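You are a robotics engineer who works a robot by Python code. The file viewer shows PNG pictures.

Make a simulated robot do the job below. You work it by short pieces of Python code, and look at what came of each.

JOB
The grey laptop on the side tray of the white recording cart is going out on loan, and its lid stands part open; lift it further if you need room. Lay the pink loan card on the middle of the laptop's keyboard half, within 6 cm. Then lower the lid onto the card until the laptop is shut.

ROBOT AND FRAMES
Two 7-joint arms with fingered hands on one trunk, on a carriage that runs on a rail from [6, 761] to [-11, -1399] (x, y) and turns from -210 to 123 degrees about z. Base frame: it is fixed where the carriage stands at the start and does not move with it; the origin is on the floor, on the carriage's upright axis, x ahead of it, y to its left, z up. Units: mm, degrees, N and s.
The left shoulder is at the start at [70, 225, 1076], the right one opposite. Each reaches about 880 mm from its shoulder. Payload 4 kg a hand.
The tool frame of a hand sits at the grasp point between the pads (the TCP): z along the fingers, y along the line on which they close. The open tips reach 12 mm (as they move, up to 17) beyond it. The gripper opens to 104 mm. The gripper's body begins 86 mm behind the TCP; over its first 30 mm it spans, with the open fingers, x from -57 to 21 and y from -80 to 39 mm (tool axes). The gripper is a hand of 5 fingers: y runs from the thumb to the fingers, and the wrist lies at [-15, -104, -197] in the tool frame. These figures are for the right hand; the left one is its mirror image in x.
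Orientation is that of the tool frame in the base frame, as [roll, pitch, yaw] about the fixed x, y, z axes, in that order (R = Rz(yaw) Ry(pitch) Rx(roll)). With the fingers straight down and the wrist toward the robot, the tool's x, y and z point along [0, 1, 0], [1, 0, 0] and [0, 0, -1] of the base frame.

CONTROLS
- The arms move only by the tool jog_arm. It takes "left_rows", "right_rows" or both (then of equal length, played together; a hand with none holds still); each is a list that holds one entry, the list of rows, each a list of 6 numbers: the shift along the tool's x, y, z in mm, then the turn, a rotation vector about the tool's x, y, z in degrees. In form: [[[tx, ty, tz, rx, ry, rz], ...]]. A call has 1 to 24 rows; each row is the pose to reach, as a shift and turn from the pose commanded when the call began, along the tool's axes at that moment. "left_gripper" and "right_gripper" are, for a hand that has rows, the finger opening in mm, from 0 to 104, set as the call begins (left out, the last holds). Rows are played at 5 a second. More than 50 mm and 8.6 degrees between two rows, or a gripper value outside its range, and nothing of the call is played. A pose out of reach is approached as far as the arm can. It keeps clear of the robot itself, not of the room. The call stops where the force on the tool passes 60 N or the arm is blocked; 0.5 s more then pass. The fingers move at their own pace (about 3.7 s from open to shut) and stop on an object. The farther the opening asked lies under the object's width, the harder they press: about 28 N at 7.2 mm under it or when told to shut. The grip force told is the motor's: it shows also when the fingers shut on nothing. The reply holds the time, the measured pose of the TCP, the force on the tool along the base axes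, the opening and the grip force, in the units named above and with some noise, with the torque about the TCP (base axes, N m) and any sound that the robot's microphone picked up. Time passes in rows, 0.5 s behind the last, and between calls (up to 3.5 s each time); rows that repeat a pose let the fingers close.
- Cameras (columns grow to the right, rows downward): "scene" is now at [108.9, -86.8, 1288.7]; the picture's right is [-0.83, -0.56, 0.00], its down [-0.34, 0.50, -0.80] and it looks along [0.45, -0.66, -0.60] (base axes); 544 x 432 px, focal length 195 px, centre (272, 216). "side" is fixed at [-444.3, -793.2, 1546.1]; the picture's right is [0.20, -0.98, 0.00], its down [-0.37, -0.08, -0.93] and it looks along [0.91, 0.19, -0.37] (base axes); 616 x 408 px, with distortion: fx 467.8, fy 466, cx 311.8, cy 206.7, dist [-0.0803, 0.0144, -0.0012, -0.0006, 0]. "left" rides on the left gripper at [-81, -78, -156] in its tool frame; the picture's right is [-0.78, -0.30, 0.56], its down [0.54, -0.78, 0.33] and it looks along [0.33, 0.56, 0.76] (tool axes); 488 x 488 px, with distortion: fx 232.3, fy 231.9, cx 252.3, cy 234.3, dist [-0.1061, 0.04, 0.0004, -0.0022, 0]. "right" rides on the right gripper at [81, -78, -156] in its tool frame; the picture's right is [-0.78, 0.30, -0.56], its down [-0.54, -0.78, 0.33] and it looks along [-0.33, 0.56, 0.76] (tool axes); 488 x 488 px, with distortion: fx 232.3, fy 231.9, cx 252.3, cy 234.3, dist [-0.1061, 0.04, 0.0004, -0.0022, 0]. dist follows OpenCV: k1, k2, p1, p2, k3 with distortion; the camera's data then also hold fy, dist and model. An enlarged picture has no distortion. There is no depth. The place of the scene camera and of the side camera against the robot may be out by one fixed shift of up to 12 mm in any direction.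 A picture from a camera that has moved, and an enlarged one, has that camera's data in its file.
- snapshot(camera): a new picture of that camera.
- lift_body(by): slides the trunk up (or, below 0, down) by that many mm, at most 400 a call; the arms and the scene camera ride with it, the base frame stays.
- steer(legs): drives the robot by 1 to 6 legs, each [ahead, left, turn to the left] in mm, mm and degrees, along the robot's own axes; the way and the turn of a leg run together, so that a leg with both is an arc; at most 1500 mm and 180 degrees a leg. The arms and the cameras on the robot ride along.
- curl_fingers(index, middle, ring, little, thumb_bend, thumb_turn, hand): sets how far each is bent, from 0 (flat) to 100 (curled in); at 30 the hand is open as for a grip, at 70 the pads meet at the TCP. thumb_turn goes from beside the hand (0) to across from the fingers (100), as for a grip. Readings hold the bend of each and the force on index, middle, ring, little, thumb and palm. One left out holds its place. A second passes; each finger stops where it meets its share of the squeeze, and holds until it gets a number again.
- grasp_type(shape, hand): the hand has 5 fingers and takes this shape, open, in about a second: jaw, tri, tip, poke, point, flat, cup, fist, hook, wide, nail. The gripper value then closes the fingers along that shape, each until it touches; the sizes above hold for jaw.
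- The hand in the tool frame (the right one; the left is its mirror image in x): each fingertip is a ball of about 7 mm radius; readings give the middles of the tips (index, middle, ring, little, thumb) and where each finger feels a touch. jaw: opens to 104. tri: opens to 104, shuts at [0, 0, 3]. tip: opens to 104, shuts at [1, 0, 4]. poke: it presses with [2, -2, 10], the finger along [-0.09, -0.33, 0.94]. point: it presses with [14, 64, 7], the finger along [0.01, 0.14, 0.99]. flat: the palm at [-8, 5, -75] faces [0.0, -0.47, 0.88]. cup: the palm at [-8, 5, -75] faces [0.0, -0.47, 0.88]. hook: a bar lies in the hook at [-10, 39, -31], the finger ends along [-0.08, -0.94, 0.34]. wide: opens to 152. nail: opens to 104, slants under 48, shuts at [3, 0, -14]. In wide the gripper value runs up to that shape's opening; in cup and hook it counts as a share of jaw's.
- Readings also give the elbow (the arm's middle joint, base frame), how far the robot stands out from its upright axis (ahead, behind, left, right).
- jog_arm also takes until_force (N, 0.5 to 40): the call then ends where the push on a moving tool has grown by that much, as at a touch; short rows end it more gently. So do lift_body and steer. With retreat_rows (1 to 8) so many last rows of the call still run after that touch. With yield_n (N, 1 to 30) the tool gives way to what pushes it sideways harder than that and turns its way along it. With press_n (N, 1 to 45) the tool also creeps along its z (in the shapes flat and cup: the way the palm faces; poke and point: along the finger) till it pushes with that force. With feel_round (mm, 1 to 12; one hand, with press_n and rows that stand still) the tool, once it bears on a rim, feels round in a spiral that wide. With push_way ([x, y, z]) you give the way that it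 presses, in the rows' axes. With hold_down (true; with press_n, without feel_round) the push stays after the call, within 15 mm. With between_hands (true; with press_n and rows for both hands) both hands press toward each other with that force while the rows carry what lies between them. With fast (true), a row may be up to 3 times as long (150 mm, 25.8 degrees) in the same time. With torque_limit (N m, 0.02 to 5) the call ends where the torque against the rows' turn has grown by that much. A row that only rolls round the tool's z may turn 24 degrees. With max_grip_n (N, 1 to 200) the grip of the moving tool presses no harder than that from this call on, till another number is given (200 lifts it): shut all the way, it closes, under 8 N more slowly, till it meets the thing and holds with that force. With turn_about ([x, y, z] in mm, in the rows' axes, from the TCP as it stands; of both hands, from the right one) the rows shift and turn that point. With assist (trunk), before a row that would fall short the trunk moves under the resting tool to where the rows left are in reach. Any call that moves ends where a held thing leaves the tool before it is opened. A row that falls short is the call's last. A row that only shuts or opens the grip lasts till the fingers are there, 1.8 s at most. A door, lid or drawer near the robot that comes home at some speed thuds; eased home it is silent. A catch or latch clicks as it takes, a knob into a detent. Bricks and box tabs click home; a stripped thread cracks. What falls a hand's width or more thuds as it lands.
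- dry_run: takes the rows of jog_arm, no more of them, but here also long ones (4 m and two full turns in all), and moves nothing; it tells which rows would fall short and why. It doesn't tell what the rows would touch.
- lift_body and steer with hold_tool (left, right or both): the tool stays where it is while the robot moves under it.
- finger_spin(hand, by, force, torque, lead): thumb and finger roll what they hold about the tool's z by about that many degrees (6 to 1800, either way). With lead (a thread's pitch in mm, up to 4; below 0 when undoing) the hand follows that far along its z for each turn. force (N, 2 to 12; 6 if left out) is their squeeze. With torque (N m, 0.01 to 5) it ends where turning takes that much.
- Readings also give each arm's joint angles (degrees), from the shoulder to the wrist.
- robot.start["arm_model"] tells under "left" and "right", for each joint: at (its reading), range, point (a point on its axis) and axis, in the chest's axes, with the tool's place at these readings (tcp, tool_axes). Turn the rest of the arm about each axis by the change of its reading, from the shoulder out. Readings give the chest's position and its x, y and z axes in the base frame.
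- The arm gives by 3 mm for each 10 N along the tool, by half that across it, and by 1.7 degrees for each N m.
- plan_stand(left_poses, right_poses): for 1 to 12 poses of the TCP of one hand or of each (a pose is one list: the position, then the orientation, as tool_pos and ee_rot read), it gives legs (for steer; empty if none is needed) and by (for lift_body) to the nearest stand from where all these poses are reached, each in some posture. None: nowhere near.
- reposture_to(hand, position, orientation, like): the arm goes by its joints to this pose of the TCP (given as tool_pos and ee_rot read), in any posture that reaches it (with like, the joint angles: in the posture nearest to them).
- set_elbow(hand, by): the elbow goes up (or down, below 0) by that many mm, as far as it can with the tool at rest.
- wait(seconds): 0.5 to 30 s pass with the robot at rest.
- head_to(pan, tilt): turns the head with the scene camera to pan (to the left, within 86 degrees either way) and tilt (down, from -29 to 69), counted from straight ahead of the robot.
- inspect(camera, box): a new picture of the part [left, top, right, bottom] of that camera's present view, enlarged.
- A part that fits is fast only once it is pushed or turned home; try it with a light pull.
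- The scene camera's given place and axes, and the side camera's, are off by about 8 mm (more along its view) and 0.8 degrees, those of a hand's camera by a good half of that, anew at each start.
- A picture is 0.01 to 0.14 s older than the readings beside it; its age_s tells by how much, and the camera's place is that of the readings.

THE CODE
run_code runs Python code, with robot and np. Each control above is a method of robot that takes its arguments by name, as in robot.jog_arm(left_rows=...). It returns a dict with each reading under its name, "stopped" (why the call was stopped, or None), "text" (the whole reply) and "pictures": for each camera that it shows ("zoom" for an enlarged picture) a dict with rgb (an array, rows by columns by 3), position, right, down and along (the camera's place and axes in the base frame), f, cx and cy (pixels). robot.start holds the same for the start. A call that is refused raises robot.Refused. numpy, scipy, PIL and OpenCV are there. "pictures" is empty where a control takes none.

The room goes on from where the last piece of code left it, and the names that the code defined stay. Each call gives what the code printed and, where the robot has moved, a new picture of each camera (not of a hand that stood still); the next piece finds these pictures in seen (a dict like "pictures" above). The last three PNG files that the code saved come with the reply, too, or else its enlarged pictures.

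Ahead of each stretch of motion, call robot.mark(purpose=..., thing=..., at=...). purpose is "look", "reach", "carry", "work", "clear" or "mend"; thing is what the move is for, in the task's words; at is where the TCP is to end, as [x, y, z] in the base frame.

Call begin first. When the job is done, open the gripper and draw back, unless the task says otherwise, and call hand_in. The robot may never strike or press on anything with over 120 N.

Request:
begin()

```text
The code runs in /workdir/runs/start0.
t: 0.0
left_tool_pos: [517.9, -59.2, 1149.1]
left_ee_rot: [180.0, 0.0, 90.1]
left_ft_force: [-0.4, 0.6, -0.2]
left_ft_torque: [0.0, -0.03, 0.0]
left_opening: 103.5
left_grip_force: 0.0
left_shape: jaw
left_bend: [30.0, 30.0, 30.0, 30.0, 30.0, 97.0]
left_finger forces: [0.0, 0.0, 0.1, 0.0, 0.0, 0.0]
left_fingertips: [[-5.7, 57.9, 2.7], [10.6, 58.5, 4.5], [27.8, 59.6, -0.4], [42.9, 57.2, -19.3], [0.1, -59.0, 1.6]]
left_joint angles: [117.0, 8.0, -75.4, 85.2, 78.8, -102.1, 74.8]
left_elbow: [370.0, 253.1, 1232.7]
right_tool_pos: [395.8, -483.6, 1111.2]
right_ee_rot: [-180.0, 0.0, 90.0]
right_ft_force: [-0.6, 0.0, 0.2]
right_ft_torque: [-0.01, 0.01, 0.02]
right_opening: 103.7
right_grip_force: 0.0
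right_shape: jaw
right_bend: [30.0, 30.0, 30.0, 30.0, 30.0, 97.0]
right_finger forces: [0.0, 0.1, 0.0, 0.0, 0.0, 0.0]
right_fingertips: [[6.9, 57.9, 3.3], [-10.7, 59.6, 4.4], [-27.4, 59.3, 0.0], [-43.2, 57.9, -18.9], [0.2, -59.6, 2.3]]
right_joint angles: [9.9, 86.5, 38.8, 107.8, 90.6, -102.0, 15.9]
right_elbow: [86.0, -563.0, 1071.0]
trunk travel left (down, up): [-571.0, 369.0]
robot x, y, heading: [-2.1, -1.8, -0.1]
stands out: [594.0, 228.0, 982.0, 1620.0]
chest position: [1.2, 0.3, 1075.5]
chest axes: [[1.0, 0.0, 0.0], [0.0, 1.0, 0.0], [0.0, 0.0, 1.0]]
head pan, tilt: [-55.8, 37.0]
at 0 s; pictures: scene, right, left, side
```

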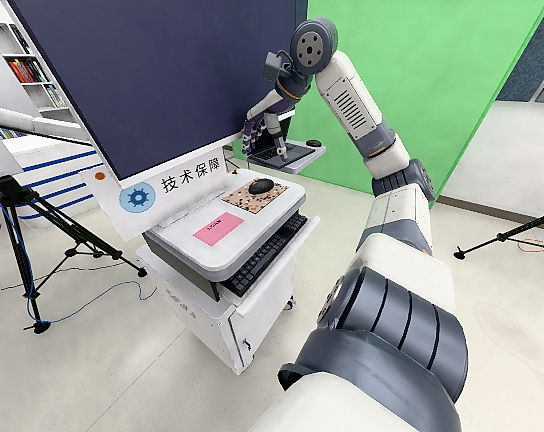

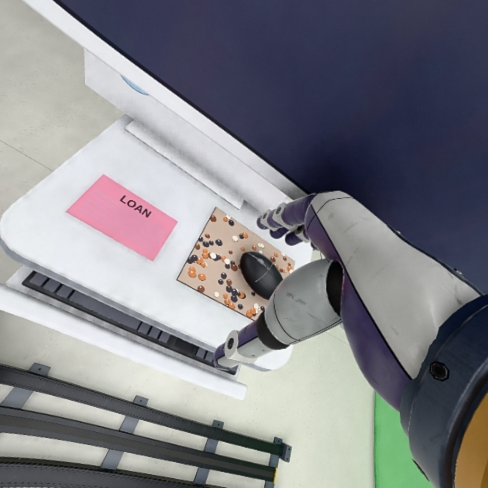

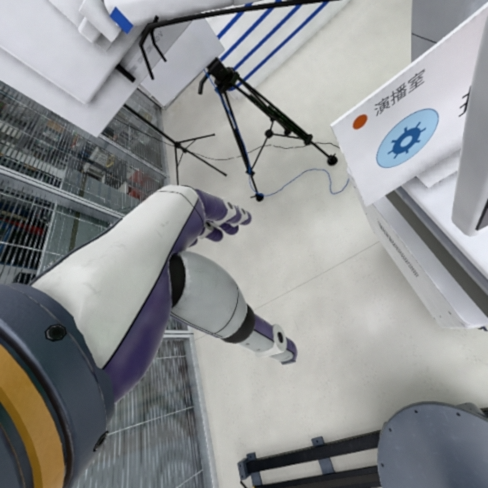

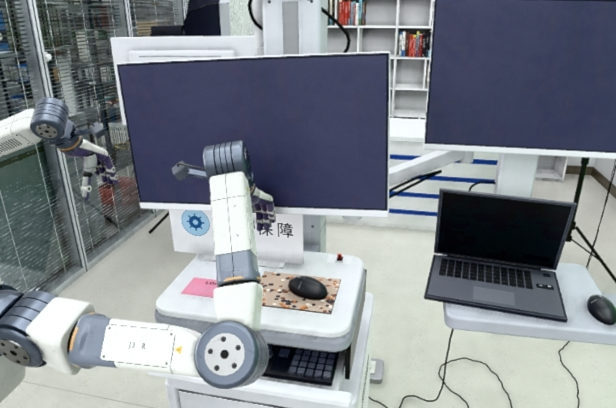

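```python
import numpy as np, cv2
from PIL import Image
print(robot.start.keys())
for k,v in robot.start['pictures'].items():
    print(k,{a:(b if a!='rgb' else b.shape) for a,b in v.items()})
print(robot.start['arm_model'])
z1=robot.inspect(camera='side',box=[400,170,616,350])
z2=robot.inspect(camera='scene',box=[180,190,270,260])
z3=robot.inspect(camera='right',box=[50,150,200,280])
for z in (z1,z2,z3):
    print({a:(b if a!='rgb' else b.shape) for a,b in z['pictures']['zoom'].items()})
```

```text
dict_keys(['stopped', 'text', 't', 'left_tool_pos', 'left_ee_rot', 'left_ft_force', 'left_ft_torque', 'left_opening', 'left_grip_force', 'left_shape', 'left_bend', 'left_finger forces', 'left_fingertips', 'left_joint angles', 'left_elbow', 'right_tool_pos', 'right_ee_rot', 'right_ft_force', 'right_ft_torque', 'right_opening', 'right_grip_force', 'right_shape', 'right_bend', 'right_finger forces', 'right_fingertips', 'right_joint angles', 'right_elbow', 'trunk travel left (down, up)', 'robot x, y, heading', 'stands out', 'chest position', 'chest axes', 'head pan, tilt', 'pictures', 'arm_model'])
scene {'position': array([ 108.9,  -86.8, 1288.7]), 'right': array([-0.8275, -0.5615,  0.    ]), 'down': array([-0.3379,  0.4979, -0.7987]), 'along': array([ 0.4484, -0.6609, -0.6017]), 'f': 194.9, 'cx': 272.0, 'cy': 216.0, 'age_s': 0.047, 'rgb': (432, 544, 3)}
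right {'position': array([ 318.1, -402.5, 1266.6]), 'right': array([ 0.2964, -0.7761,  0.5565]), 'down': array([-0.7761, -0.5354, -0.3331]), 'along': array([ 0.5565, -0.3333, -0.7611]), 'f': 232.3, 'cx': 252.3, 'cy': 234.3, 'fy': 231.9, 'dist': array([-0.1061,  0.04  ,  0.0004, -0.0022,  0.    ]), 'model': 'radial', 'age_s': 0.029, 'rgb': (488, 488, 3)}
left {'position': array([ 440.6, -140.9, 1304. ]), 'right': array([-0.2963, -0.7762, -0.5565]), 'down': array([-0.7764,  0.5351, -0.3329]), 'along': array([ 0.5561,  0.3334, -0.7612]), 'f': 232.3, 'cx': 252.3, 'cy': 234.3, 'fy': 231.9, 'dist': array([-0.1061,  0.04  ,  0.0004, -0.0022,  0.    ]), 'model': 'radial', 'age_s': 0.029, 'rgb': (488, 488, 3)}
side {'position': array([-444.3, -793.2, 1546.1]), 'right': array([ 0.2019, -0.9794,  0.    ]), 'down': array([-0.3651, -0.0753, -0.9279]), 'along': array([ 0.9088,  0.1873, -0.3728]), 'f': 467.8, 'cx': 311.8, 'cy': 206.7, 'fy': 466.0, 'dist': array([-0.0803,  0.0144, -0.0012, -0.0006,  0.    ]), 'model': 'radial', 'age_s': 0.04, 'rgb': (408, 616, 3)}
{'left': {'at': [117.05, 8.03, -75.4, 85.17, 78.82, -102.12, 74.76], 'range': [[-66.0, 170.0], [-23.0, 147.0], [-147.0, 147.0], [2.0, 144.0], [-164.0, 164.0], [-115.0, 115.0], [-172.0, 172.0]], 'point': [[70.0, 155.0, 0.0], [70.0, 225.0, 0.0], [159.9, 239.2, 45.9], [369.9, 253.3, 158.8], [395.7, 161.1, 200.4], [413.1, -44.1, 270.6], [446.2, -44.1, 226.7]], 'axis': [[0.0, -1.0, 0.0], [-0.4547, 0.0, 0.8906], [-0.8819, -0.1396, -0.4503], [0.4714, -0.2497, -0.8458], [-0.08, 0.943, -0.3229], [-0.7702, -0.2641, -0.5805], [-0.6019, -0.0003, 0.7986]], 'slides': [False, False, False, False, False, False, False], 'tcp': [517.6, -59.1, 73.4], 'tool_axes': [[-0.0011, 1.0, -0.0005], [1.0, 0.0011, 0.0001], [0.0001, -0.0005, -1.0]]}, 'right':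 {'at': [9.87, 86.47, 38.82, 107.81, 90.56, -102.03, 15.92], 'range': [[-66.0, 170.0], [-23.0, 147.0], [-147.0, 147.0], [2.0, 144.0], [-164.0, 164.0], [-115.0, 115.0], [-172.0, 172.0]], 'point': [[70.0, -155.0, 0.0], [70.0, -225.0, 0.0], [71.1, -326.8, -6.2], [86.8, -565.1, -5.6], [155.1, -556.9, 72.8], [291.2, -498.4, 232.2], [324.3, -498.4, 188.3]], 'axis': [[0.0, -1.0, 0.0], [-0.9852, 0.0, -0.1714], [0.0106, -0.9981, -0.0607], [-0.7509, -0.048, 0.6587], [0.6254, 0.2685, 0.7326], [0.2193, -0.9616, 0.1652], [0.602, 0.0001, -0.7985]], 'slides': [False, False, False, False, False, False, False], 'tcp': [395.6, -483.4, 35.0], 'tool_axes': [[-0.0004, 1.0, -0.0001], [1.0, 0.0004, 0.0003], [0.0003, -0.0001, -1.0]]}}
{'position': array([-444.3, -793.2, 1546.1]), 'right': array([ 0.2019, -0.9794,  0.    ]), 'down': array([-0.3651, -0.0753, -0.9279]), 'along': array([ 0.9088,  0.1873, -0.3728]), 'f': 1019.4, 'cx': -104.9, 'cy': 82.5, 'age_s': 0.04, 'rgb': (411, 616, 3)}
{'position': array([ 108.9,  -86.8, 1288.7]), 'right': array([-0.8275, -0.5615,  0.    ]), 'down': array([-0.3379,  0.4979, -0.7987]), 'along': array([ 0.4484, -0.6609, -0.6017]), 'f': 1178.0, 'cx': 556.1, 'cy': 161.6, 'age_s': 0.047, 'rgb': (432, 544, 3)}
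{'position': array([ 318.1, -402.5, 1266.6]), 'right': array([ 0.2964, -0.7761,  0.5565]), 'down': array([-0.7761, -0.5354, -0.3331]), 'along': array([ 0.5565, -0.3333, -0.7611]), 'f': 696.6, 'cx': 645.4, 'cy': 306.3, 'age_s': 0.029, 'rgb': (488, 488, 3)}
at 0 s; pictures: 002_zoom.png, 003_zoom.png, 004_zoom.png
```

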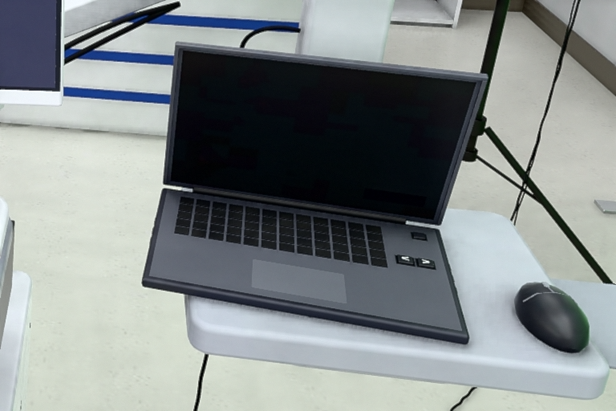

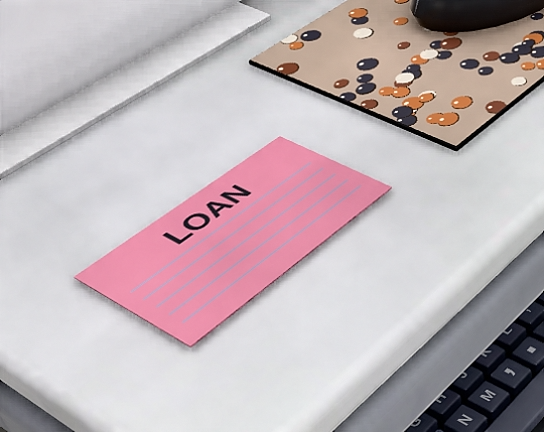

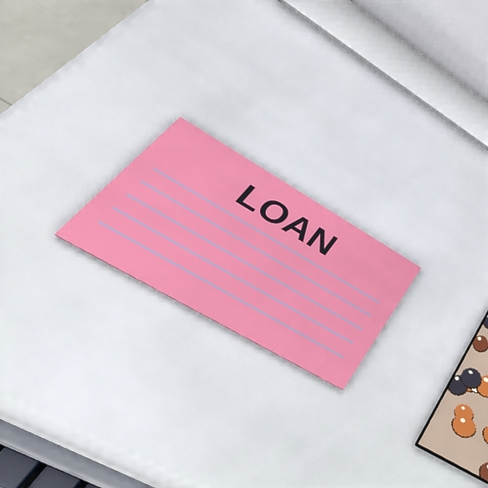

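```python
from scipy.spatial.transform import Rotation as Rot
def ray(c,u,v):
    f=c['f']; fy=c.get('fy',f)
    if 'dist' in c:
        K=np.array([[f,0,c['cx']],[0,fy,c['cy']],[0,0,1.]])
        x,y=cv2.undistortPoints(np.array([[[u,v]]],float),K,np.array(c['dist'],float))[0,0]
    else:
        x=(u-c['cx'])/f; y=(v-c['cy'])/fy
    d=np.array(c['right'])*x+np.array(c['down'])*y+np.array(c['along'])
    return np.array(c['position'],float),d/np.linalg.norm(d)
def tri(*obs):
    A=np.zeros((3,3));b=np.zeros(3);rs=[]
    for c,u,v in obs:
        o,d=ray(c,u,v);M=np.eye(3)-np.outer(d,d);A+=M;b+=M@o;rs.append((o,M))
    p=np.linalg.solve(A,b)
    return p,[round(float(np.linalg.norm(M@(p-o))),1) for o,M in rs]
def onz(c,u,v,z):
    o,d=ray(c,u,v);return o+d*(z-o[2])/d[2]
def proj(c,p):
    q=np.array(p,float)-np.array(c['position']);zz=q@np.array(c['along'])
    x=q@np.array(c['right'])/zz;y=q@np.array(c['down'])/zz
    if 'dist' in c:
        k1,k2,p1,p2,k3=c['dist'];r2=x*x+y*y;s=1+k1*r2+k2*r2*r2
        x,y=x*s+2*p1*x*y+p2*(r2+2*x*x),y*s+p1*(r2+2*y*y)+2*p2*x*y
    return np.array([c['cx']+c['f']*x,c['cy']+c.get('fy',c['f'])*y])
np.set_printoptions(precision=1,suppress=True)
P0=robot.start['pictures']
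cs=z2['pictures']['zoom'];cr=z3['pictures']['zoom'];cl=z1['pictures']['zoom']
sc=[(75,277),(280,136),(392,186),(190,346)]
rc=[(181,117),(422,267),(343,390),(55,235)]
card=[]
for a,b in zip(sc,rc):
    p,e=tri((cs,*a),(cr,*b));print(p,e);card.append(p)
card=np.array(card)
print([np.linalg.norm(card[i]-card[(i+1)%4]) for i in range(4)],card.mean(0))
z4=robot.inspect(camera='side',box=[145,225,385,385])
z5=robot.inspect(camera='scene',box=[130,150,330,320])
z6=robot.inspect(camera='scene',box=[235,100,335,185])
```

```text
[ 508.4 -292.3  924.5] [3.1, 3.1]
[ 507.  -421.1  927.5] [2.9, 2.9]
[ 429.1 -420.4  929.5] [3.2, 3.2]
[ 431.  -292.1  925.3] [3.8, 3.8]
[np.float64(128.79836404502592), np.float64(77.94247089488834), np.float64(128.41374149316724), np.float64(77.31639633842605)] [ 468.9 -356.5  926.7]
at 0 s; pictures: 005_zoom.png, 006_zoom.png, 007_zoom.png
```

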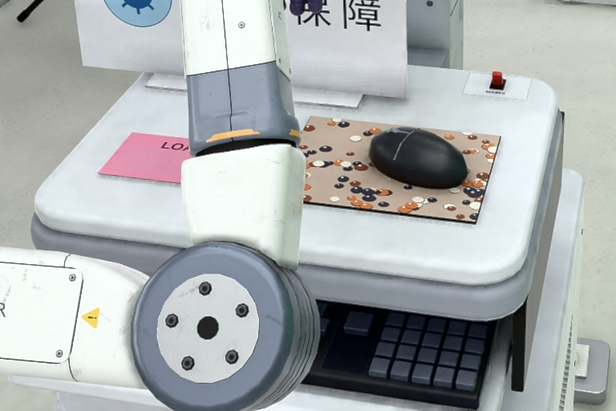

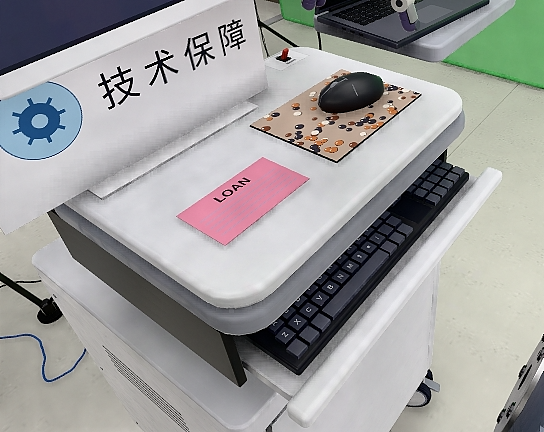

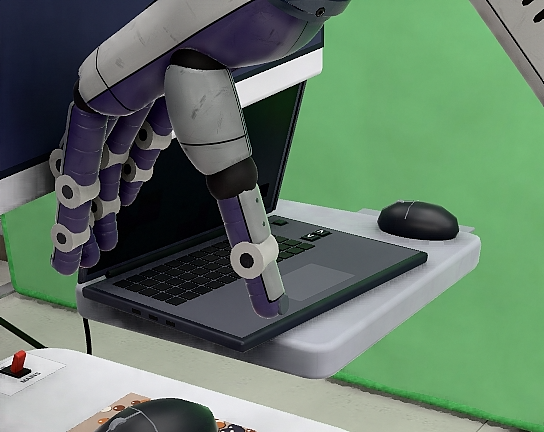

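```python
c4=z4['pictures']['zoom'];c5=z5['pictures']['zoom'];c6=z6['pictures']['zoom']
print('card from side', tri((c4,131,133),(cs,75,277),(cr,181,117)), tri((c4,98,174),(cs,190,346),(cr,55,235)))
print('pad', tri((c4,476,223),(c5,421,94)), tri((c5,338,161),(P0['right'],177,280)), tri((c5,250,126),(P0['right'],216,207)))
for uv in [(230,305),(270,288),(350,208),(440,122),(458,98),(120,255),(190,293)]:
    print('desk edge scene',uv,onz(c5,*uv,925))
for uv in [(5,245),(100,292),(200,337),(260,365),(10,205),(100,135)]:
    print('desk edge right',uv,onz(P0['right'],*uv,925))
print('sign foot',onz(c5,101,197,927),onz(c5,257,106,927))
# laptop
print('lap FL',tri((cl,143,279),(c6,244,343)))
print('lap FR',tri((cl,468,334),(c6,427,253)))
print('lap BL',tri((cl,163,190),(c6,82,286)))
print('mouse',tri((cl,550,312),(c6,417,217)))
print('switch',tri((c4,497,74),(c6,19,354)))
# monitor lower corners
print('mon LL',tri((P0['side'],140,208),(P0['scene'],122,188)), 'mon LR',tri((P0['side'],388,216),(c6,323,72)))
z7=robot.inspect(camera='right',box=[50,190,110,250])
z8=robot.inspect(camera='scene',box=[195,225,225,252])
z9=robot.inspect(camera='side',box=[175,270,225,305])
```

```text
card from side (array([ 504.5, -291.1,  931.8]), [4.0, 3.1, 5.6]) (array([ 429.2, -291.3,  931. ]), [3.2, 3.5, 5.5])
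pad (array([ 421.5, -658.7,  936. ]), [0.0, 0.0]) (array([ 420.9, -462.6,  932.3]), [2.4, 2.4]) (array([ 573.7, -463.8,  926.9]), [2.7, 2.7])
desk edge scene (230, 305) [ 375.4 -243.3  925. ]
desk edge scene (270, 288) [ 359.4 -277.3  925. ]
desk edge scene (350, 208) [ 364.7 -407.5  925. ]
desk edge scene (440, 122) [ 368.7 -621.6  925. ]
desk edge scene (458, 98) [ 379.1 -697.   925. ]
desk edge scene (120, 255) [ 511.1 -223.8  925. ]
desk edge scene (190, 293) [ 415.8 -232.   925. ]
desk edge right (5, 245) [ 362.2 -276.   925. ]
desk edge right (100, 292) [ 360.6 -386.4  925. ]
desk edge right (200, 337) [ 362.9 -533.1  925. ]
desk edge right (260, 365) [ 360.3 -647.9  925. ]
desk edge right (10, 205) [ 403.  -248.2  925. ]
desk edge right (100, 135) [ 559.5 -250.2  925. ]
sign foot [ 606.3 -263.2  927. ] [ 608.7 -508.1  927. ]
lap FL (array([ 595.5, -869.7,  898.6]), [1.1, 1.1])
lap FR (array([  550.2, -1200.4,   903.9]), [0.2, 0.2])
lap BL (array([ 826.6, -900.6,  898.1]), [0.2, 0.2])
mouse (array([  606.8, -1297.1,   909.7]), [2.6, 2.6])
switch (array([ 671.8, -639.6,  952.3]), [1.7, 1.7])
mon LL (array([ 477. , -184.3, 1130.6]), [0.0, 0.0]) mon LR (array([ 472.6, -767.8, 1161.8]), [0.3, 0.3])
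at 0 s; pictures: 008_zoom.png, 009_zoom.png, 010_zoom.png
```

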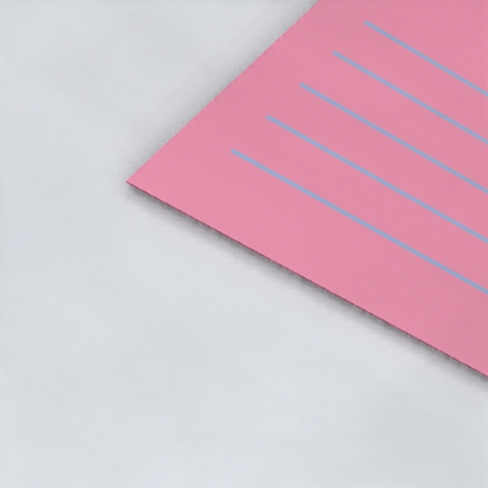

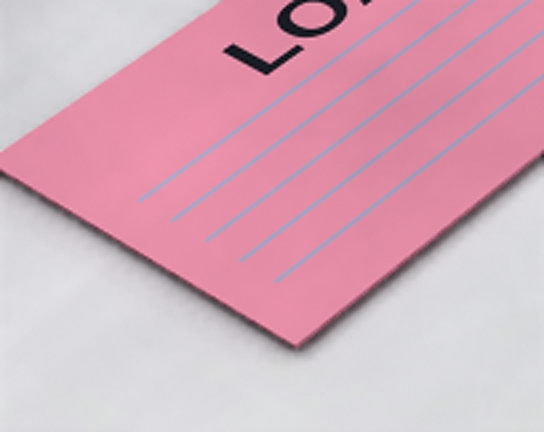

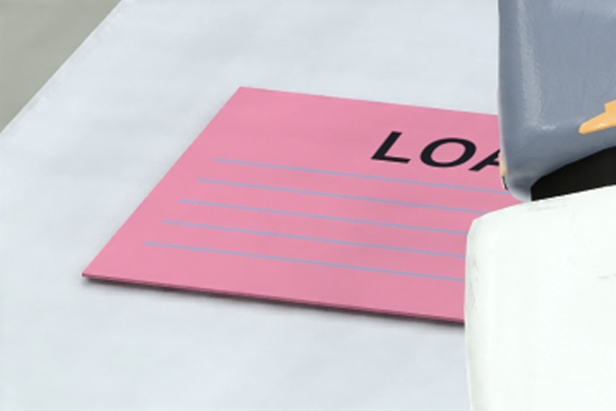

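```python
za=robot.inspect(camera='scene',box=[70,140,170,220])['pictures']['zoom']
zb=robot.inspect(camera='left',box=[320,140,488,340])['pictures']['zoom']
zc=robot.inspect(camera='side',box=[110,150,290,270])['pictures']['zoom']
```

```text
at 0 s; pictures: 011_zoom.png, 012_zoom.png, 013_zoom.png
```

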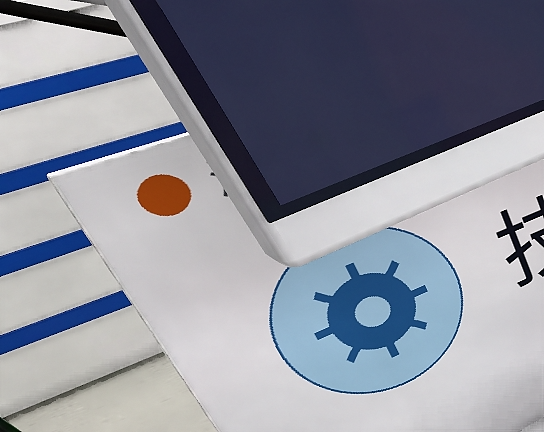

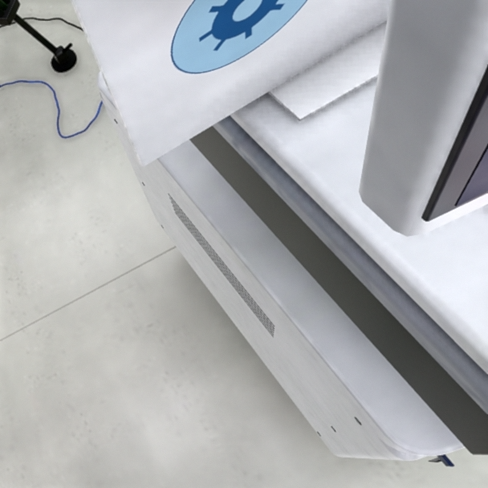

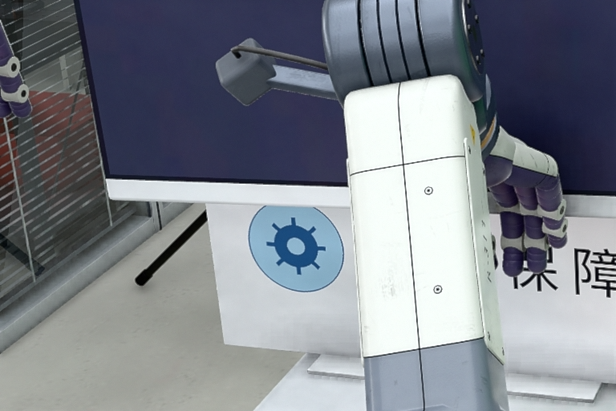

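```python
print('mon black corner',tri((za,269,222),(zb,425,220),(zc,105,178)))
print('mon lower corner',tri((za,292,263),(zb,412,235),(zc,110,199)))
print('sign foot',tri((zb,300,119),(c5,101,197),(zc,306,371),(P0['right'],126,129)))
print('sign LL',tri((zb,141,166),(zc,224,344)))
for uv in [(232,117),(488,375),(245,112),(488,355)]:
    print('desk left edge (left cam)',uv,onz(zb,*uv,927),onz(zb,*uv,912))
# monitor lower edge from right cam, at the height found
for uv in [(30,0),(120,75),(300,193)]:
    print('mon edge',onz(P0['right'],*uv,1130))
print('mon LR side',onz(P0['side'],388,216,1130))
# lid corners: lie in the side planes of the laptop
FL=np.array([595.5,-869.7,900]);FR=np.array([550.2,-1200.4,900]);BL=np.array([826.6,-900.6,900])
ey=(FL-FR)/np.linalg.norm(FL-FR);ex=np.array([ey[1],-ey[0],0])
print(ex*100,np.degrees(np.arctan2(ex[1],ex[0])))
def onplane(c,u,v,p0,n):
    o,d=ray(c,u,v);return o+d*((p0-o)@n)/(d@n)
TL=onplane(cl,176,43,FL,ey);TR=onplane(cl,488,75,FR,ey);HR=onplane(cl,441,225,FR,ey)
print(TL,TR,HR)
for xx in (200,230,260,290):
    a=onplane(cl,176,43,FL+ex*xx,ex);b=onplane(cl,488,75,FL+ex*xx,ex);print(xx,a,b,np.linalg.norm(a-b))
AM=robot.start['arm_model']
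def fk(hand,q):
    m=AM[hand];R=np.eye(3);t=np.zeros(3);pts=[]
    for i in range(7):
        p=np.array(m['point'][i]);a=np.array(m['axis'][i]);a=a/np.linalg.norm(a)
        pts.append(R@p+t)
        Ri=Rot.from_rotvec(a*np.radians(q[i]-m['at'][i])).as_matrix()
        t=t+R@(p-Ri@p);R=R@Ri
    return R@np.array(m['tcp'])+t,R@np.array(m['tool_axes']).T,np.array(pts)
print(fk('right',robot.start['right_joint angles']))
```

```text
mon black corner (array([ 471.1, -190.3, 1147.9]), [6.8, 7.1, 0.9])
mon lower corner (array([ 472.3, -191.3, 1132.6]), [6.8, 7.5, 0.9])
sign foot (array([ 595.2, -266.2,  936. ]), [5.4, 6.8, 4.6, 6.2])
sign LL (array([ 619.1, -182.4,  945.1]), [2.9, 2.9])
desk left edge (left cam) (232, 117) [ 626.3 -249.4  927. ] [ 633.7 -253.7  912. ]
desk left edge (left cam) (488, 375) [ 439.9 -247.   927. ] [ 439.8 -251.2  912. ]
desk left edge (left cam) (245, 112) [ 624.5 -256.9  927. ] [ 631.8 -261.5  912. ]
desk left edge (left cam) (488, 355) [ 447.4 -253.   927. ] [ 447.6 -257.5  912. ]
mon edge [ 471.5 -260.  1130. ]
mon edge [ 469.4 -318.1 1130. ]
mon edge [ 494.7 -495.3 1130. ]
mon LR side [ 549.1 -765.7 1130. ]
[ 99.1 -13.6   0. ] -7.799954918635023
[ 742.  -889.8 1137.7] [  713.3 -1222.7  1134.3] [  770.8 -1230.6   913.9]
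200 [ 794.  -894.  1119.8] [  747.3 -1235.3  1122.3] 344.5301996426114
230 [ 824.  -896.4 1109.5] [  776.1 -1246.   1112. ] 352.86183227820027
260 [ 853.9 -898.9 1099.2] [  804.9 -1256.7  1101.8] 361.19346491378866
290 [ 883.9 -901.3 1088.9] [  833.7 -1267.4  1091.5] 369.5250975493774
(array([ 395.6, -483.3,   35.2]), array([[-0.,  1.,  0.],
       [ 1.,  0., -0.],
       [-0.,  0., -1.]]), array([[  70. , -155. ,    0. ],
       [  70. , -225. ,    0. ],
       [  71.1, -326.8,   -6.1],
       [  86.8, -565.1,   -5.4],
       [ 155.1, -556.9,   73. ],
       [ 291.2, -498.3,  232.4],
       [ 324.3, -498.3,  188.5]]))
at 0 s; pictures: none, as the robot has not moved
```

```python
from scipy.spatial.transform import Slerp
def RM(rpy): return Rot.from_euler('xyz',rpy,degrees=True).as_matrix()
last=robot.start
CMD={h:(np.array(last[h+'_tool_pos'],float),RM(last[h+'_ee_rot'])) for h in('left','right')}
def rows_of(hand,poses):
    p0,R0=CMD[hand]
    return [[[float(x) for x in np.r_[R0.T@(np.array(p)-p0),np.degrees(Rot.from_matrix(R0.T@R).as_rotvec())]] for p,R in poses]]
def bez(pts,s):
    pts=[np.array(p,float) for p in pts]
    while len(pts)>1: pts=[a+(b-a)*s for a,b in zip(pts[:-1],pts[1:])]
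    return pts[0]
def path(hand,ctrl,R1,n):
    p0,R0=CMD[hand];sl=Slerp([0,1],Rot.from_matrix([R0,R1]));out=[]
    for i in range(1,n+1):
        t=i/n;s=t*t*(3-2*t)
        out.append((bez([p0]+list(ctrl),s),sl(s).as_matrix()))
    return out
def show(r,h='right'):
    print('stopped:',r['stopped'],'t',r['t'])
    for k in r:
        if k.startswith(h+'_') or k in('chest position','robot x, y, heading') or 'sound' in k: print(' ',k,r[k])
def sync(r,h='right'):
    CMD[h]=(np.array(r[h+'_tool_pos'],float),RM(r[h+'_ee_rot']))
def go(right=None,left=None,**kw):
    global last
    a={}
    if right: a['right_rows']=rows_of('right',right)
    if left: a['left_rows']=rows_of('left',left)
    r=robot.jog_arm(**a,**kw);last=r
    for h,ps in(('right',right),('left',left)):
        if ps:
            if r['stopped'] or 'press_n' in kw or 'yield_n' in kw: sync(r,h)
            else: CMD[h]=(np.array(ps[-1][0],float),ps[-1][1])
    return r
RD=RM([180,0,90])
pr=path('right',[[396,-450,1020],[467,-364,1020],[467,-364,962]],RD,13)
pl=path('left',[[440,60,1149],[320,170,1149]],RD,13)
d=robot.dry_run(right_rows=rows_of('right',pr),left_rows=rows_of('left',pl));print(d['text'])
d=robot.dry_run(right_rows=rows_of('right',[([467,-364,940],RD),([467,-275,940],RD),([467,-215,950],RD),([467,-215,925],RD)]));print(d['text'])
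```

```text
every row is in reach
left fingertips at the last pose, as now bent (base frame): [[378.0, 164.0, 1147.0], [379.0, 181.0, 1146.0], [380.0, 198.0, 1150.0], [377.0, 213.0, 1169.0], [261.0, 170.0, 1148.0]]
right fingertips at the last pose, as now bent (base frame): [[525.0, -358.0, 959.0], [526.0, -375.0, 958.0], [526.0, -392.0, 962.0], [524.0, -407.0, 981.0], [408.0, -364.0, 960.0]]
every row is in reach
right fingertips at the last pose, as now bent (base frame): [[525.0, -209.0, 922.0], [526.0, -226.0, 921.0], [526.0, -243.0, 925.0], [524.0, -258.0, 944.0], [408.0, -215.0, 923.0]]
at 0 s; pictures: scene, side
```

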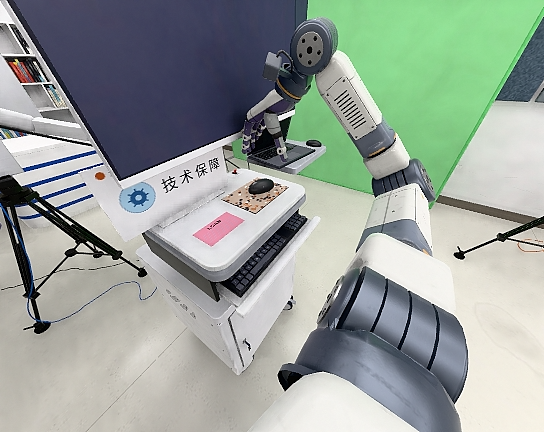

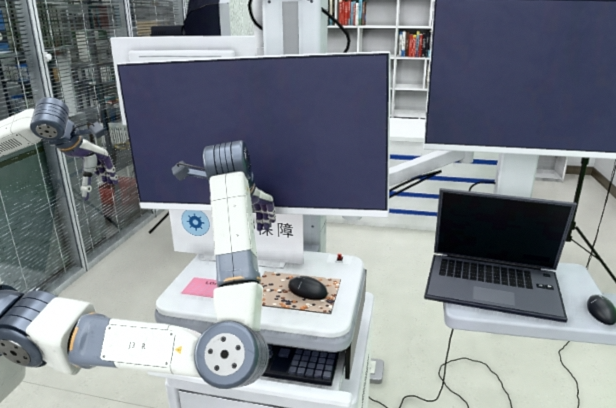

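```python
robot.mark(purpose='reach',thing='pink loan card',at=[467,-364,940])
r=robot.grasp_type(shape='tri',hand='right');show(r)
r=go(right=pr,left=pl,right_gripper=36);show(r);show(r,'left')
print(r['text'])
```

```text
stopped: None t 0.9
  right_tool_pos [395.7, -483.6, 1111.2]
  right_ee_rot [-180.0, 0.0, 90.0]
  right_ft_force [0.2, -0.4, 0.6]
  right_ft_torque [0.03, 0.02, 0.01]
  right_opening 101.9
  right_grip_force 0.0
  right_shape tri
  right_bend [31.0, 30.0, 92.0, 92.0, 30.0, 97.0]
  right_finger forces [0.0, 0.0, 0.1, 0.0, 0.0, 0.0]
  right_fingertips [[9.3, 58.1, 3.1], [-9.5, 59.0, 3.4], [-25.3, -7.5, -50.6], [-36.8, -9.4, -54.9], [0.2, -59.6, 2.3]]
  right_joint angles [9.9, 86.5, 38.8, 107.8, 90.5, -102.0, 15.9]
  right_elbow [86.0, -563.0, 1071.0]
  robot x, y, heading [-2.1, -1.8, -0.1]
  chest position [1.2, 0.3, 1075.5]
stopped: None t 4.0
  right_tool_pos [466.9, -363.6, 961.6]
  right_ee_rot [-180.0, 0.0, 90.0]
  right_ft_force [-1.2, 0.1, -0.6]
  right_ft_torque [-0.01, 0.01, -0.01]
  right_opening 35.2
  right_grip_force 0.1
  right_shape tri
  right_bend [56.0, 57.0, 95.0, 96.0, 56.0, 100.0]
  right_finger forces [0.1, 0.1, 0.0, 0.1, 0.0, 0.0]
  right_fingertips [[8.9, 25.2, 4.4], [-8.9, 26.1, 3.9], [-25.4, -6.8, -54.8], [-35.6, -8.3, -61.6], [0.0, -26.1, 3.2]]
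  right_joint angles [-8.0, 100.3, 18.7, 125.0, 80.2, -64.0, 42.8]
  right_elbow [96.4, -559.5, 1138.3]
  robot x, y, heading [-2.1, -1.8, -0.1]
  chest position [1.1, 0.3, 1075.3]
stopped: None t 4.0
  left_tool_pos [319.2, 170.0, 1150.1]
  left_ee_rot [179.9, 0.0, 90.1]
  left_ft_force [0.2, -0.1, 0.6]
  left_ft_torque [0.02, 0.0, 0.02]
  left_opening 103.9
  left_grip_force 0.1
  left_shape jaw
  left_bend [30.0, 30.0, 30.0, 30.0, 30.0, 97.0]
  left_finger forces [0.0, 0.0, 0.0, 0.0, 0.0, 0.0]
  left_fingertips [[-5.7, 57.9, 2.7], [10.6, 58.5, 4.5], [27.8, 59.6, -0.4], [42.9, 57.2, -19.3], [0.1, -59.0, 1.6]]
  left_joint angles [137.0, 53.5, -73.1, 131.2, 111.4, -104.3, 81.4]
  left_elbow [214.6, 483.8, 1241.3]
  robot x, y, heading [-2.1, -1.8, -0.1]
  chest position [1.1, 0.3, 1075.3]
t: 4.0
left_tool_pos: [319.2, 170.0, 1150.1]
left_ee_rot: [179.9, 0.0, 90.1]
left_ft_force: [0.2, -0.1, 0.6]
left_ft_torque: [0.02, 0.0, 0.02]
left_opening: 103.9
left_grip_force: 0.1
left_shape: jaw
left_bend: [30.0, 30.0, 30.0, 30.0, 30.0, 97.0]
left_finger forces: [0.0, 0.0, 0.0, 0.0, 0.0, 0.0]
left_fingertips: [[-5.7, 57.9, 2.7], [10.6, 58.5, 4.5], [27.8, 59.6, -0.4], [42.9, 57.2, -19.3], [0.1, -59.0, 1.6]]
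left_joint angles: [137.0, 53.5, -73.1, 131.2, 111.4, -104.3, 81.4]
left_elbow: [214.6, 483.8, 1241.3]
right_tool_pos: [466.9, -363.6, 961.6]
right_ee_rot: [-180.0, 0.0, 90.0]
right_ft_force: [-1.2, 0.1, -0.6]
right_ft_torque: [-0.01, 0.01, -0.01]
right_opening: 35.2
right_grip_force: 0.1
right_shape: tri
right_bend: [56.0, 57.0, 95.0, 96.0, 56.0, 100.0]
right_finger forces: [0.1, 0.1, 0.0, 0.1, 0.0, 0.0]
right_fingertips: [[8.9, 25.2, 4.4], [-8.9, 26.1, 3.9], [-25.4, -6.8, -54.8], [-35.6, -8.3, -61.6], [0.0, -26.1, 3.2]]
right_joint angles: [-8.0, 100.3, 18.7, 125.0, 80.2, -64.0, 42.8]
right_elbow: [96.4, -559.5, 1138.3]
left joints allow a turn about the tool's z of: [170.0, -120.0]
right joints allow a turn about the tool's z of: [140.0, -200.0]
trunk travel left (down, up): [-571.0, 369.0]
robot x, y, heading: [-2.1, -1.8, -0.1]
stands out: [529.0, 228.0, 982.0, 1620.0]
chest position: [1.1, 0.3, 1075.3]
chest axes: [[1.0, 0.0, 0.0001], [0.0, 1.0, 0.0], [-0.0001, 0.0, 1.0]]
head pan, tilt: [-55.8, 37.0]
at 4 s; pictures: scene, right, left, side
```

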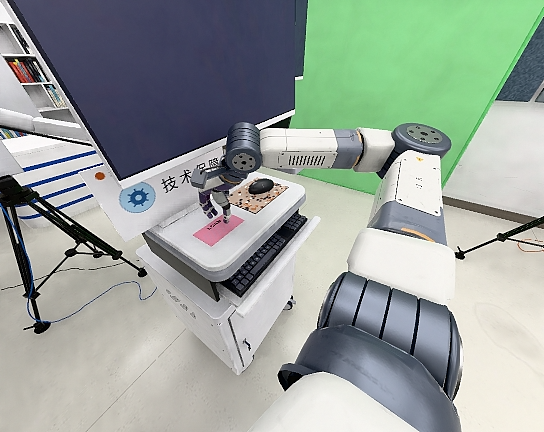

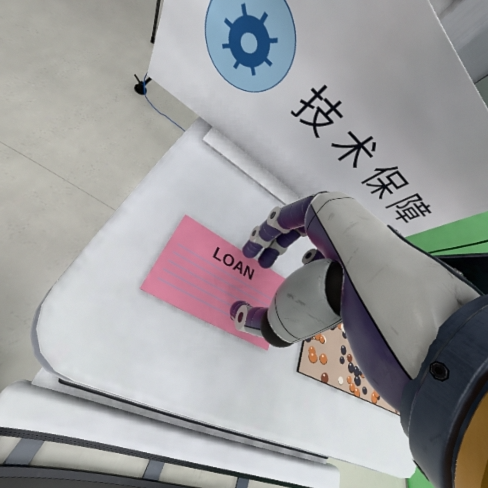

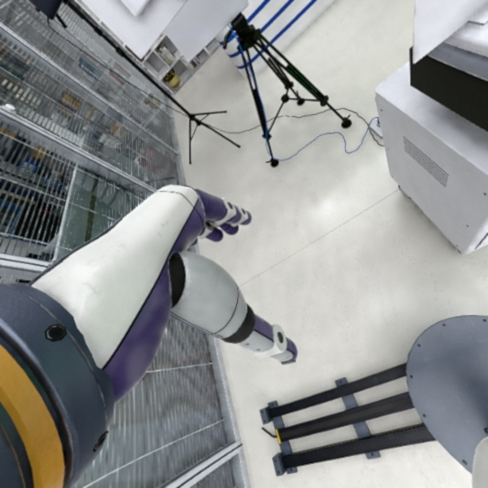

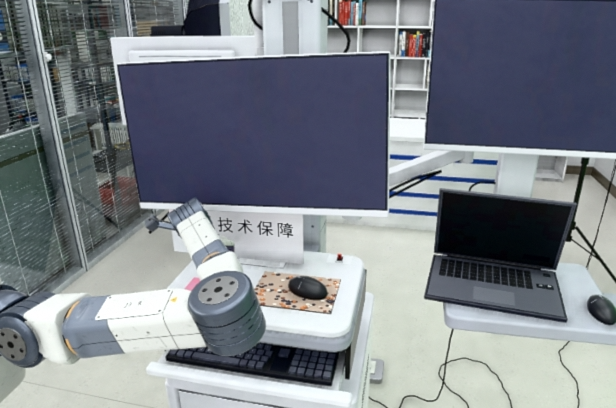

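```python
R1=seen['right']
zd=robot.inspect(camera='right',box=[20,110,300,390])['pictures']['zoom']
def pinkmask(c):
    im=c['rgb'].astype(int)
    return ((im[...,0]-im[...,1]>35)&(im[...,2]-im[...,1]>8)).astype(np.uint8)
m=pinkmask(zd)
cn=max(cv2.findContours(m,cv2.RETR_EXTERNAL,cv2.CHAIN_APPROX_NONE)[0],key=cv2.contourArea)
ap=cv2.approxPolyDP(cv2.convexHull(cn),3,True)[:,0];print(ap)
for u,v in ap: print(u,v,onz(zd,u,v,927),onz(zd,u,v,932))
for b in rc: print(onz(cr,*b,927),onz(cr,*b,932))
ze=robot.inspect(camera='scene',box=[170,165,260,255])['pictures']['zoom']
```

```text
[[294 185]
 [458 290]
 [430 410]
 [217 308]]
294 185 [ 503.5 -294.9  927. ] [ 500.5 -294.5  932. ]
458 290 [ 504.2 -420.6  927. ] [ 501.2 -417.   932. ]
430 410 [ 428.5 -421.8  927. ] [ 427.5 -418.1  932. ]
217 308 [ 427.8 -295.1  927. ] [ 426.8 -294.8  932. ]
[ 503.9 -295.   927. ] [ 501.1 -296.6  932. ]
[ 504.4 -422.5  927. ] [ 501.7 -422.2  932. ]
[ 427.1 -422.3  927. ] [ 425.5 -422.   932. ]
[ 427.1 -295.   927. ] [ 425.5 -296.6  932. ]
at 4 s; pictures: 020_zoom.png, 021_zoom.png
```

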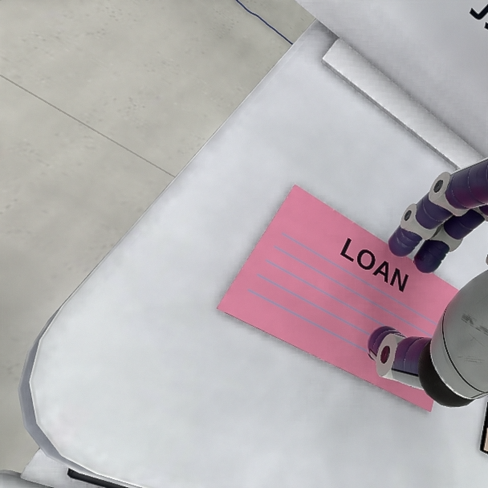

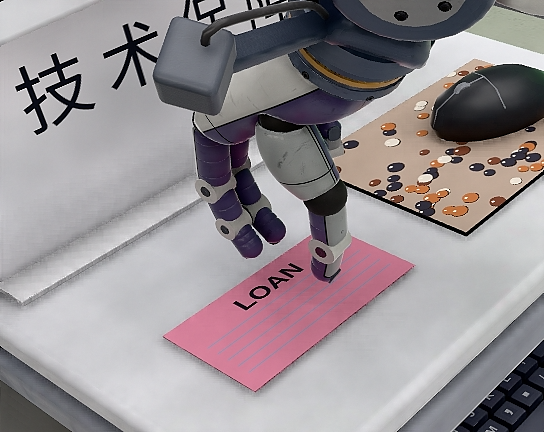

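```python
for uv in [(293,45),(235,110),(175,178),(110,252),(60,310),(40,342),(30,380),(37,425),(65,460)]:
    print(uv,onz(zd,*uv,924))
for uv in [(0,325),(150,431),(0,365),(85,431)]:
    print(uv,onz(ze,*uv,926),onz(ze,*uv,905))
r=go(right=[([466,-365,z],RD) for z in (957,952,947,943,940.5,939,937.5,936,934.5,933)],until_force=3);show(r)
```

```text
(293, 45) [ 594.8 -247.1  924. ]
(235, 110) [ 525.3 -246.9  924. ]
(175, 178) [ 472.6 -247.   924. ]
(110, 252) [ 429.9 -247.2  924. ]
(60, 310) [ 403.6 -247.5  924. ]
(40, 342) [ 391.9 -249.5  924. ]
(30, 380) [ 380.4 -255.   924. ]
(37, 425) [ 369.4 -265.7  924. ]
(65, 460) [ 362.7 -279.6  924. ]
(0, 325) [ 596.9 -244.1  926. ] [ 625.2 -253.2  905. ]
(150, 431) [ 457.4 -241.4  926. ] [ 477.5 -250.3  905. ]
(0, 365) [ 565.8 -225.5  926. ] [ 592.3 -233.5  905. ]
(85, 431) [ 484.8 -222.8  926. ] [ 506.5 -230.7  905. ]
stopped: stopped in row 9 (right hand): the force on the tool changed by as much as was asked; the commanded pose now lies on the row's line, as far along as the tool got t 6.3
  right_tool_pos [466.6, -365.5, 939.0]
  right_ee_rot [-180.0, 0.0, 90.0]
  right_ft_force [0.4, -0.3, -0.3]
  right_ft_torque [0.0, -0.01, 0.02]
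  right_opening 35.7
  right_grip_force 0.1
  right_shape tri
  right_bend [56.0, 57.0, 95.0, 96.0, 56.0, 100.0]
  right_finger forces [0.2, 0.0, 0.1, 0.1, 0.1, 0.0]
  right_fingertips [[8.9, 25.2, 4.4], [-8.9, 26.1, 3.9], [-25.4, -6.8, -54.8], [-35.6, -8.3, -61.6], [0.0, -26.1, 3.2]]
  right_joint angles [-8.9, 97.8, 16.5, 126.0, 76.2, -63.0, 43.5]
  right_elbow [95.4, -561.6, 1124.8]
  robot x, y, heading [-2.1, -1.8, -0.1]
  chest position [1.1, 0.3, 1075.3]
at 6 s; pictures: scene, right, side
```

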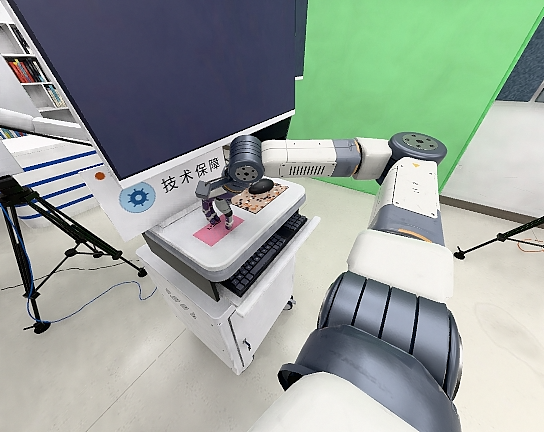

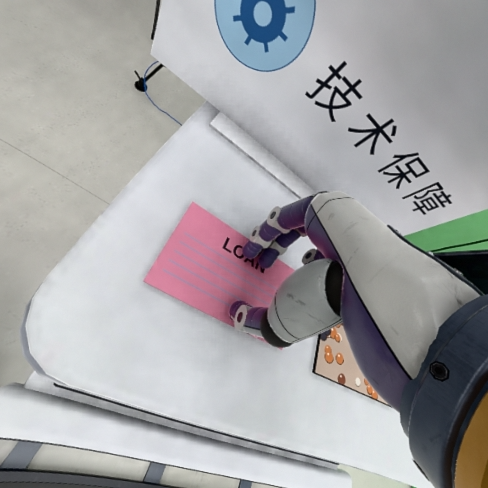

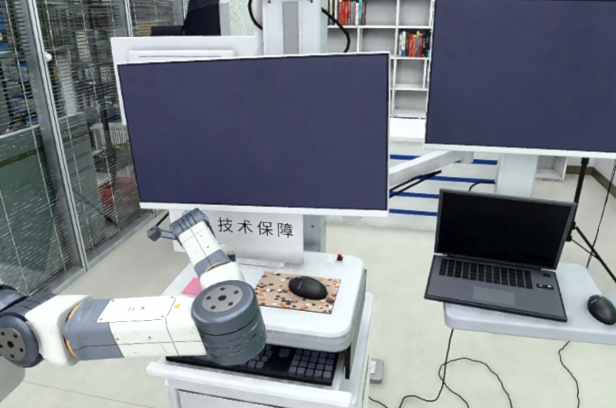

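```python
robot.mark(purpose='work',thing='pink loan card',at=[466.6,-273.5,938])
p0=CMD['right'][0].copy()
ps=[(p0,RD)]*2+path('right',[p0+[0,92,0]],RD,15)
r=go(right=ps,press_n=5);show(r)
def card_corners(c,z):
    m=pinkmask(c)
    cns=[x for x in cv2.findContours(m,cv2.RETR_EXTERNAL,cv2.CHAIN_APPROX_NONE)[0] if cv2.contourArea(x)>300]
    cn=max(cns,key=cv2.contourArea)
    ap=cv2.approxPolyDP(cv2.convexHull(cn),3,True)[:,0]
    for u,v in ap: print(u,v,onz(c,u,v,z))
zd=robot.inspect(camera='right',box=[100,150,340,390])['pictures']['zoom']
card_corners(zd,927.3)
ze=robot.inspect(camera='scene',box=[140,190,230,280])['pictures']['zoom']
```

```text
stopped: None t 10.2
  right_tool_pos [465.9, -272.8, 936.8]
  right_ee_rot [-180.0, 0.0, 90.1]
  right_ft_force [-0.9, -0.9, 4.4]
  right_ft_torque [0.0, 0.05, 0.03]
  right_opening 36.8
  right_grip_force 0.0
  right_shape tri
  right_bend [56.0, 56.0, 95.0, 96.0, 56.0, 100.0]
  right_finger forces [0.6, 0.7, 0.0, 0.1, 3.1, 0.0]
  right_fingertips [[8.9, 25.2, 4.4], [-9.1, 25.7, 4.4], [-25.4, -6.8, -54.8], [-35.6, -8.3, -61.6], [-1.9, -25.8, 3.4]]
  right_touch [[12.7, 25.8, 11.8], [-14.0, 23.5, 12.5], None, None, [2.0, -29.4, 11.7]]
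  right_joint angles [-24.4, 119.0, 26.5, 132.4, 73.2, -53.2, 69.2]
  right_elbow [159.6, -519.2, 1226.7]
  robot x, y, heading [-2.1, -1.8, -0.1]
  chest position [0.8, 0.3, 1075.3]
487 451 [ 427.6 -410.3  927.3]
372 393 [ 427.6 -331.8  927.3]
487 345 [ 478.2 -404.4  927.3]
at 10 s; pictures: scene, right, side, 025_zoom.png, 026_zoom.png
```

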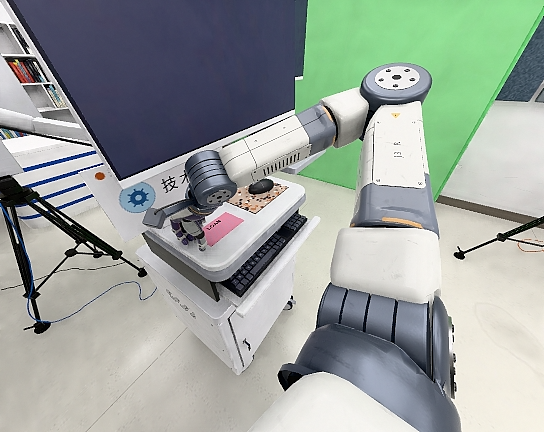

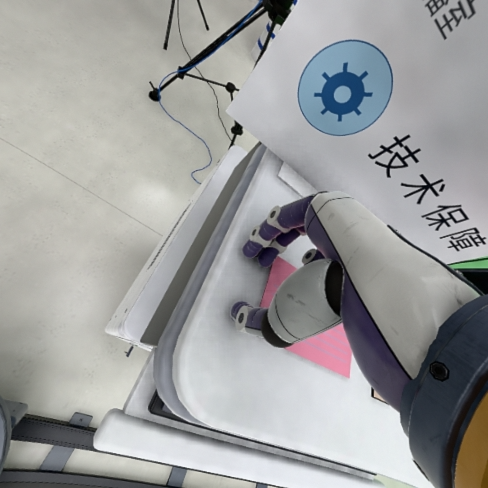

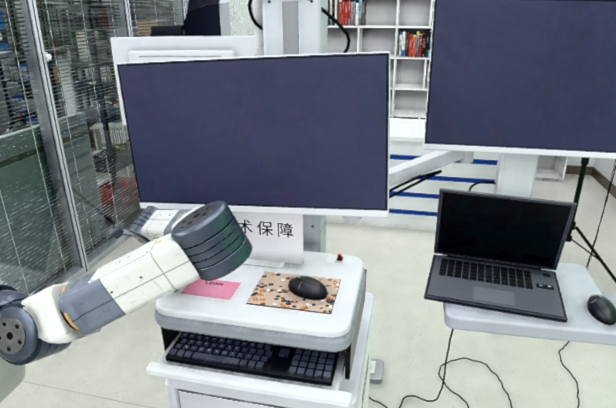

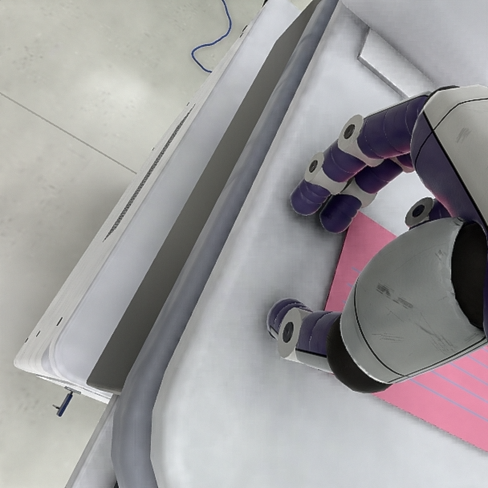

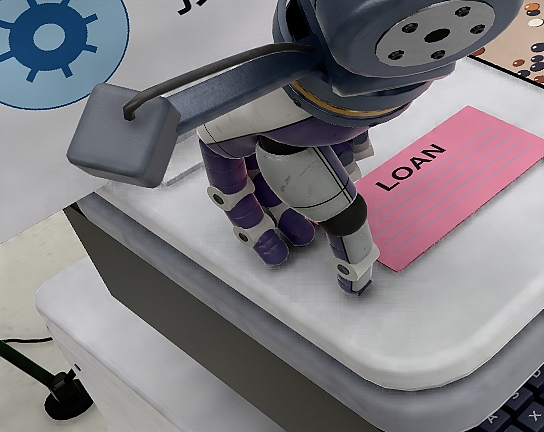

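```python
print(onz(seen['right'],350,378,927.3), onz(zd,360,211,927.3), onz(zd,326,308,927.3))
print('pad',onz(R1,297,371,928),onz(P0['right'],216,207,928))
for uv in [(152,410),(200,305),(270,150),(338,0)]: print('white edge',onz(zd,*uv,920),onz(zd,*uv,908))
for uv in [(117,398),(170,290),(250,140),(320,0)]: print('grey edge',onz(zd,*uv,908),onz(zd,*uv,890))
zf=robot.inspect(camera='scene',box=[176,222,212,251])['pictures']['zoom']
zg=robot.inspect(camera='side',box=[145,270,245,340])['pictures']['zoom']
```

```text
[ 428.1 -426.6  927.3] [ 504.8 -300.2  927.3] [ 451.  -296.9  927.3]
pad [ 421.2 -463.   928. ] [ 570.  -464.6  928. ]
white edge [ 391.8 -245.9  920. ] [ 392.1 -249.6  908. ]
white edge [ 429.8 -245.8  920. ] [ 432.7 -249.5  908. ]
white edge [ 509.8 -245.3  920. ] [ 518.2 -248.9  908. ]
white edge [ 639.1 -244.6  920. ] [ 656.5 -248.2  908. ]
grey edge [ 391.6 -236.   908. ] [ 392.  -240.1  890. ]
grey edge [ 432.7 -235.3  908. ] [ 437.1 -239.5  890. ]
grey edge [ 516.4 -237.1  908. ] [ 528.9 -241.3  890. ]
grey edge [ 643.2 -236.8  908. ] [ 668.  -241.1  890. ]
at 10 s; pictures: 028_zoom.png, 029_zoom.png
```

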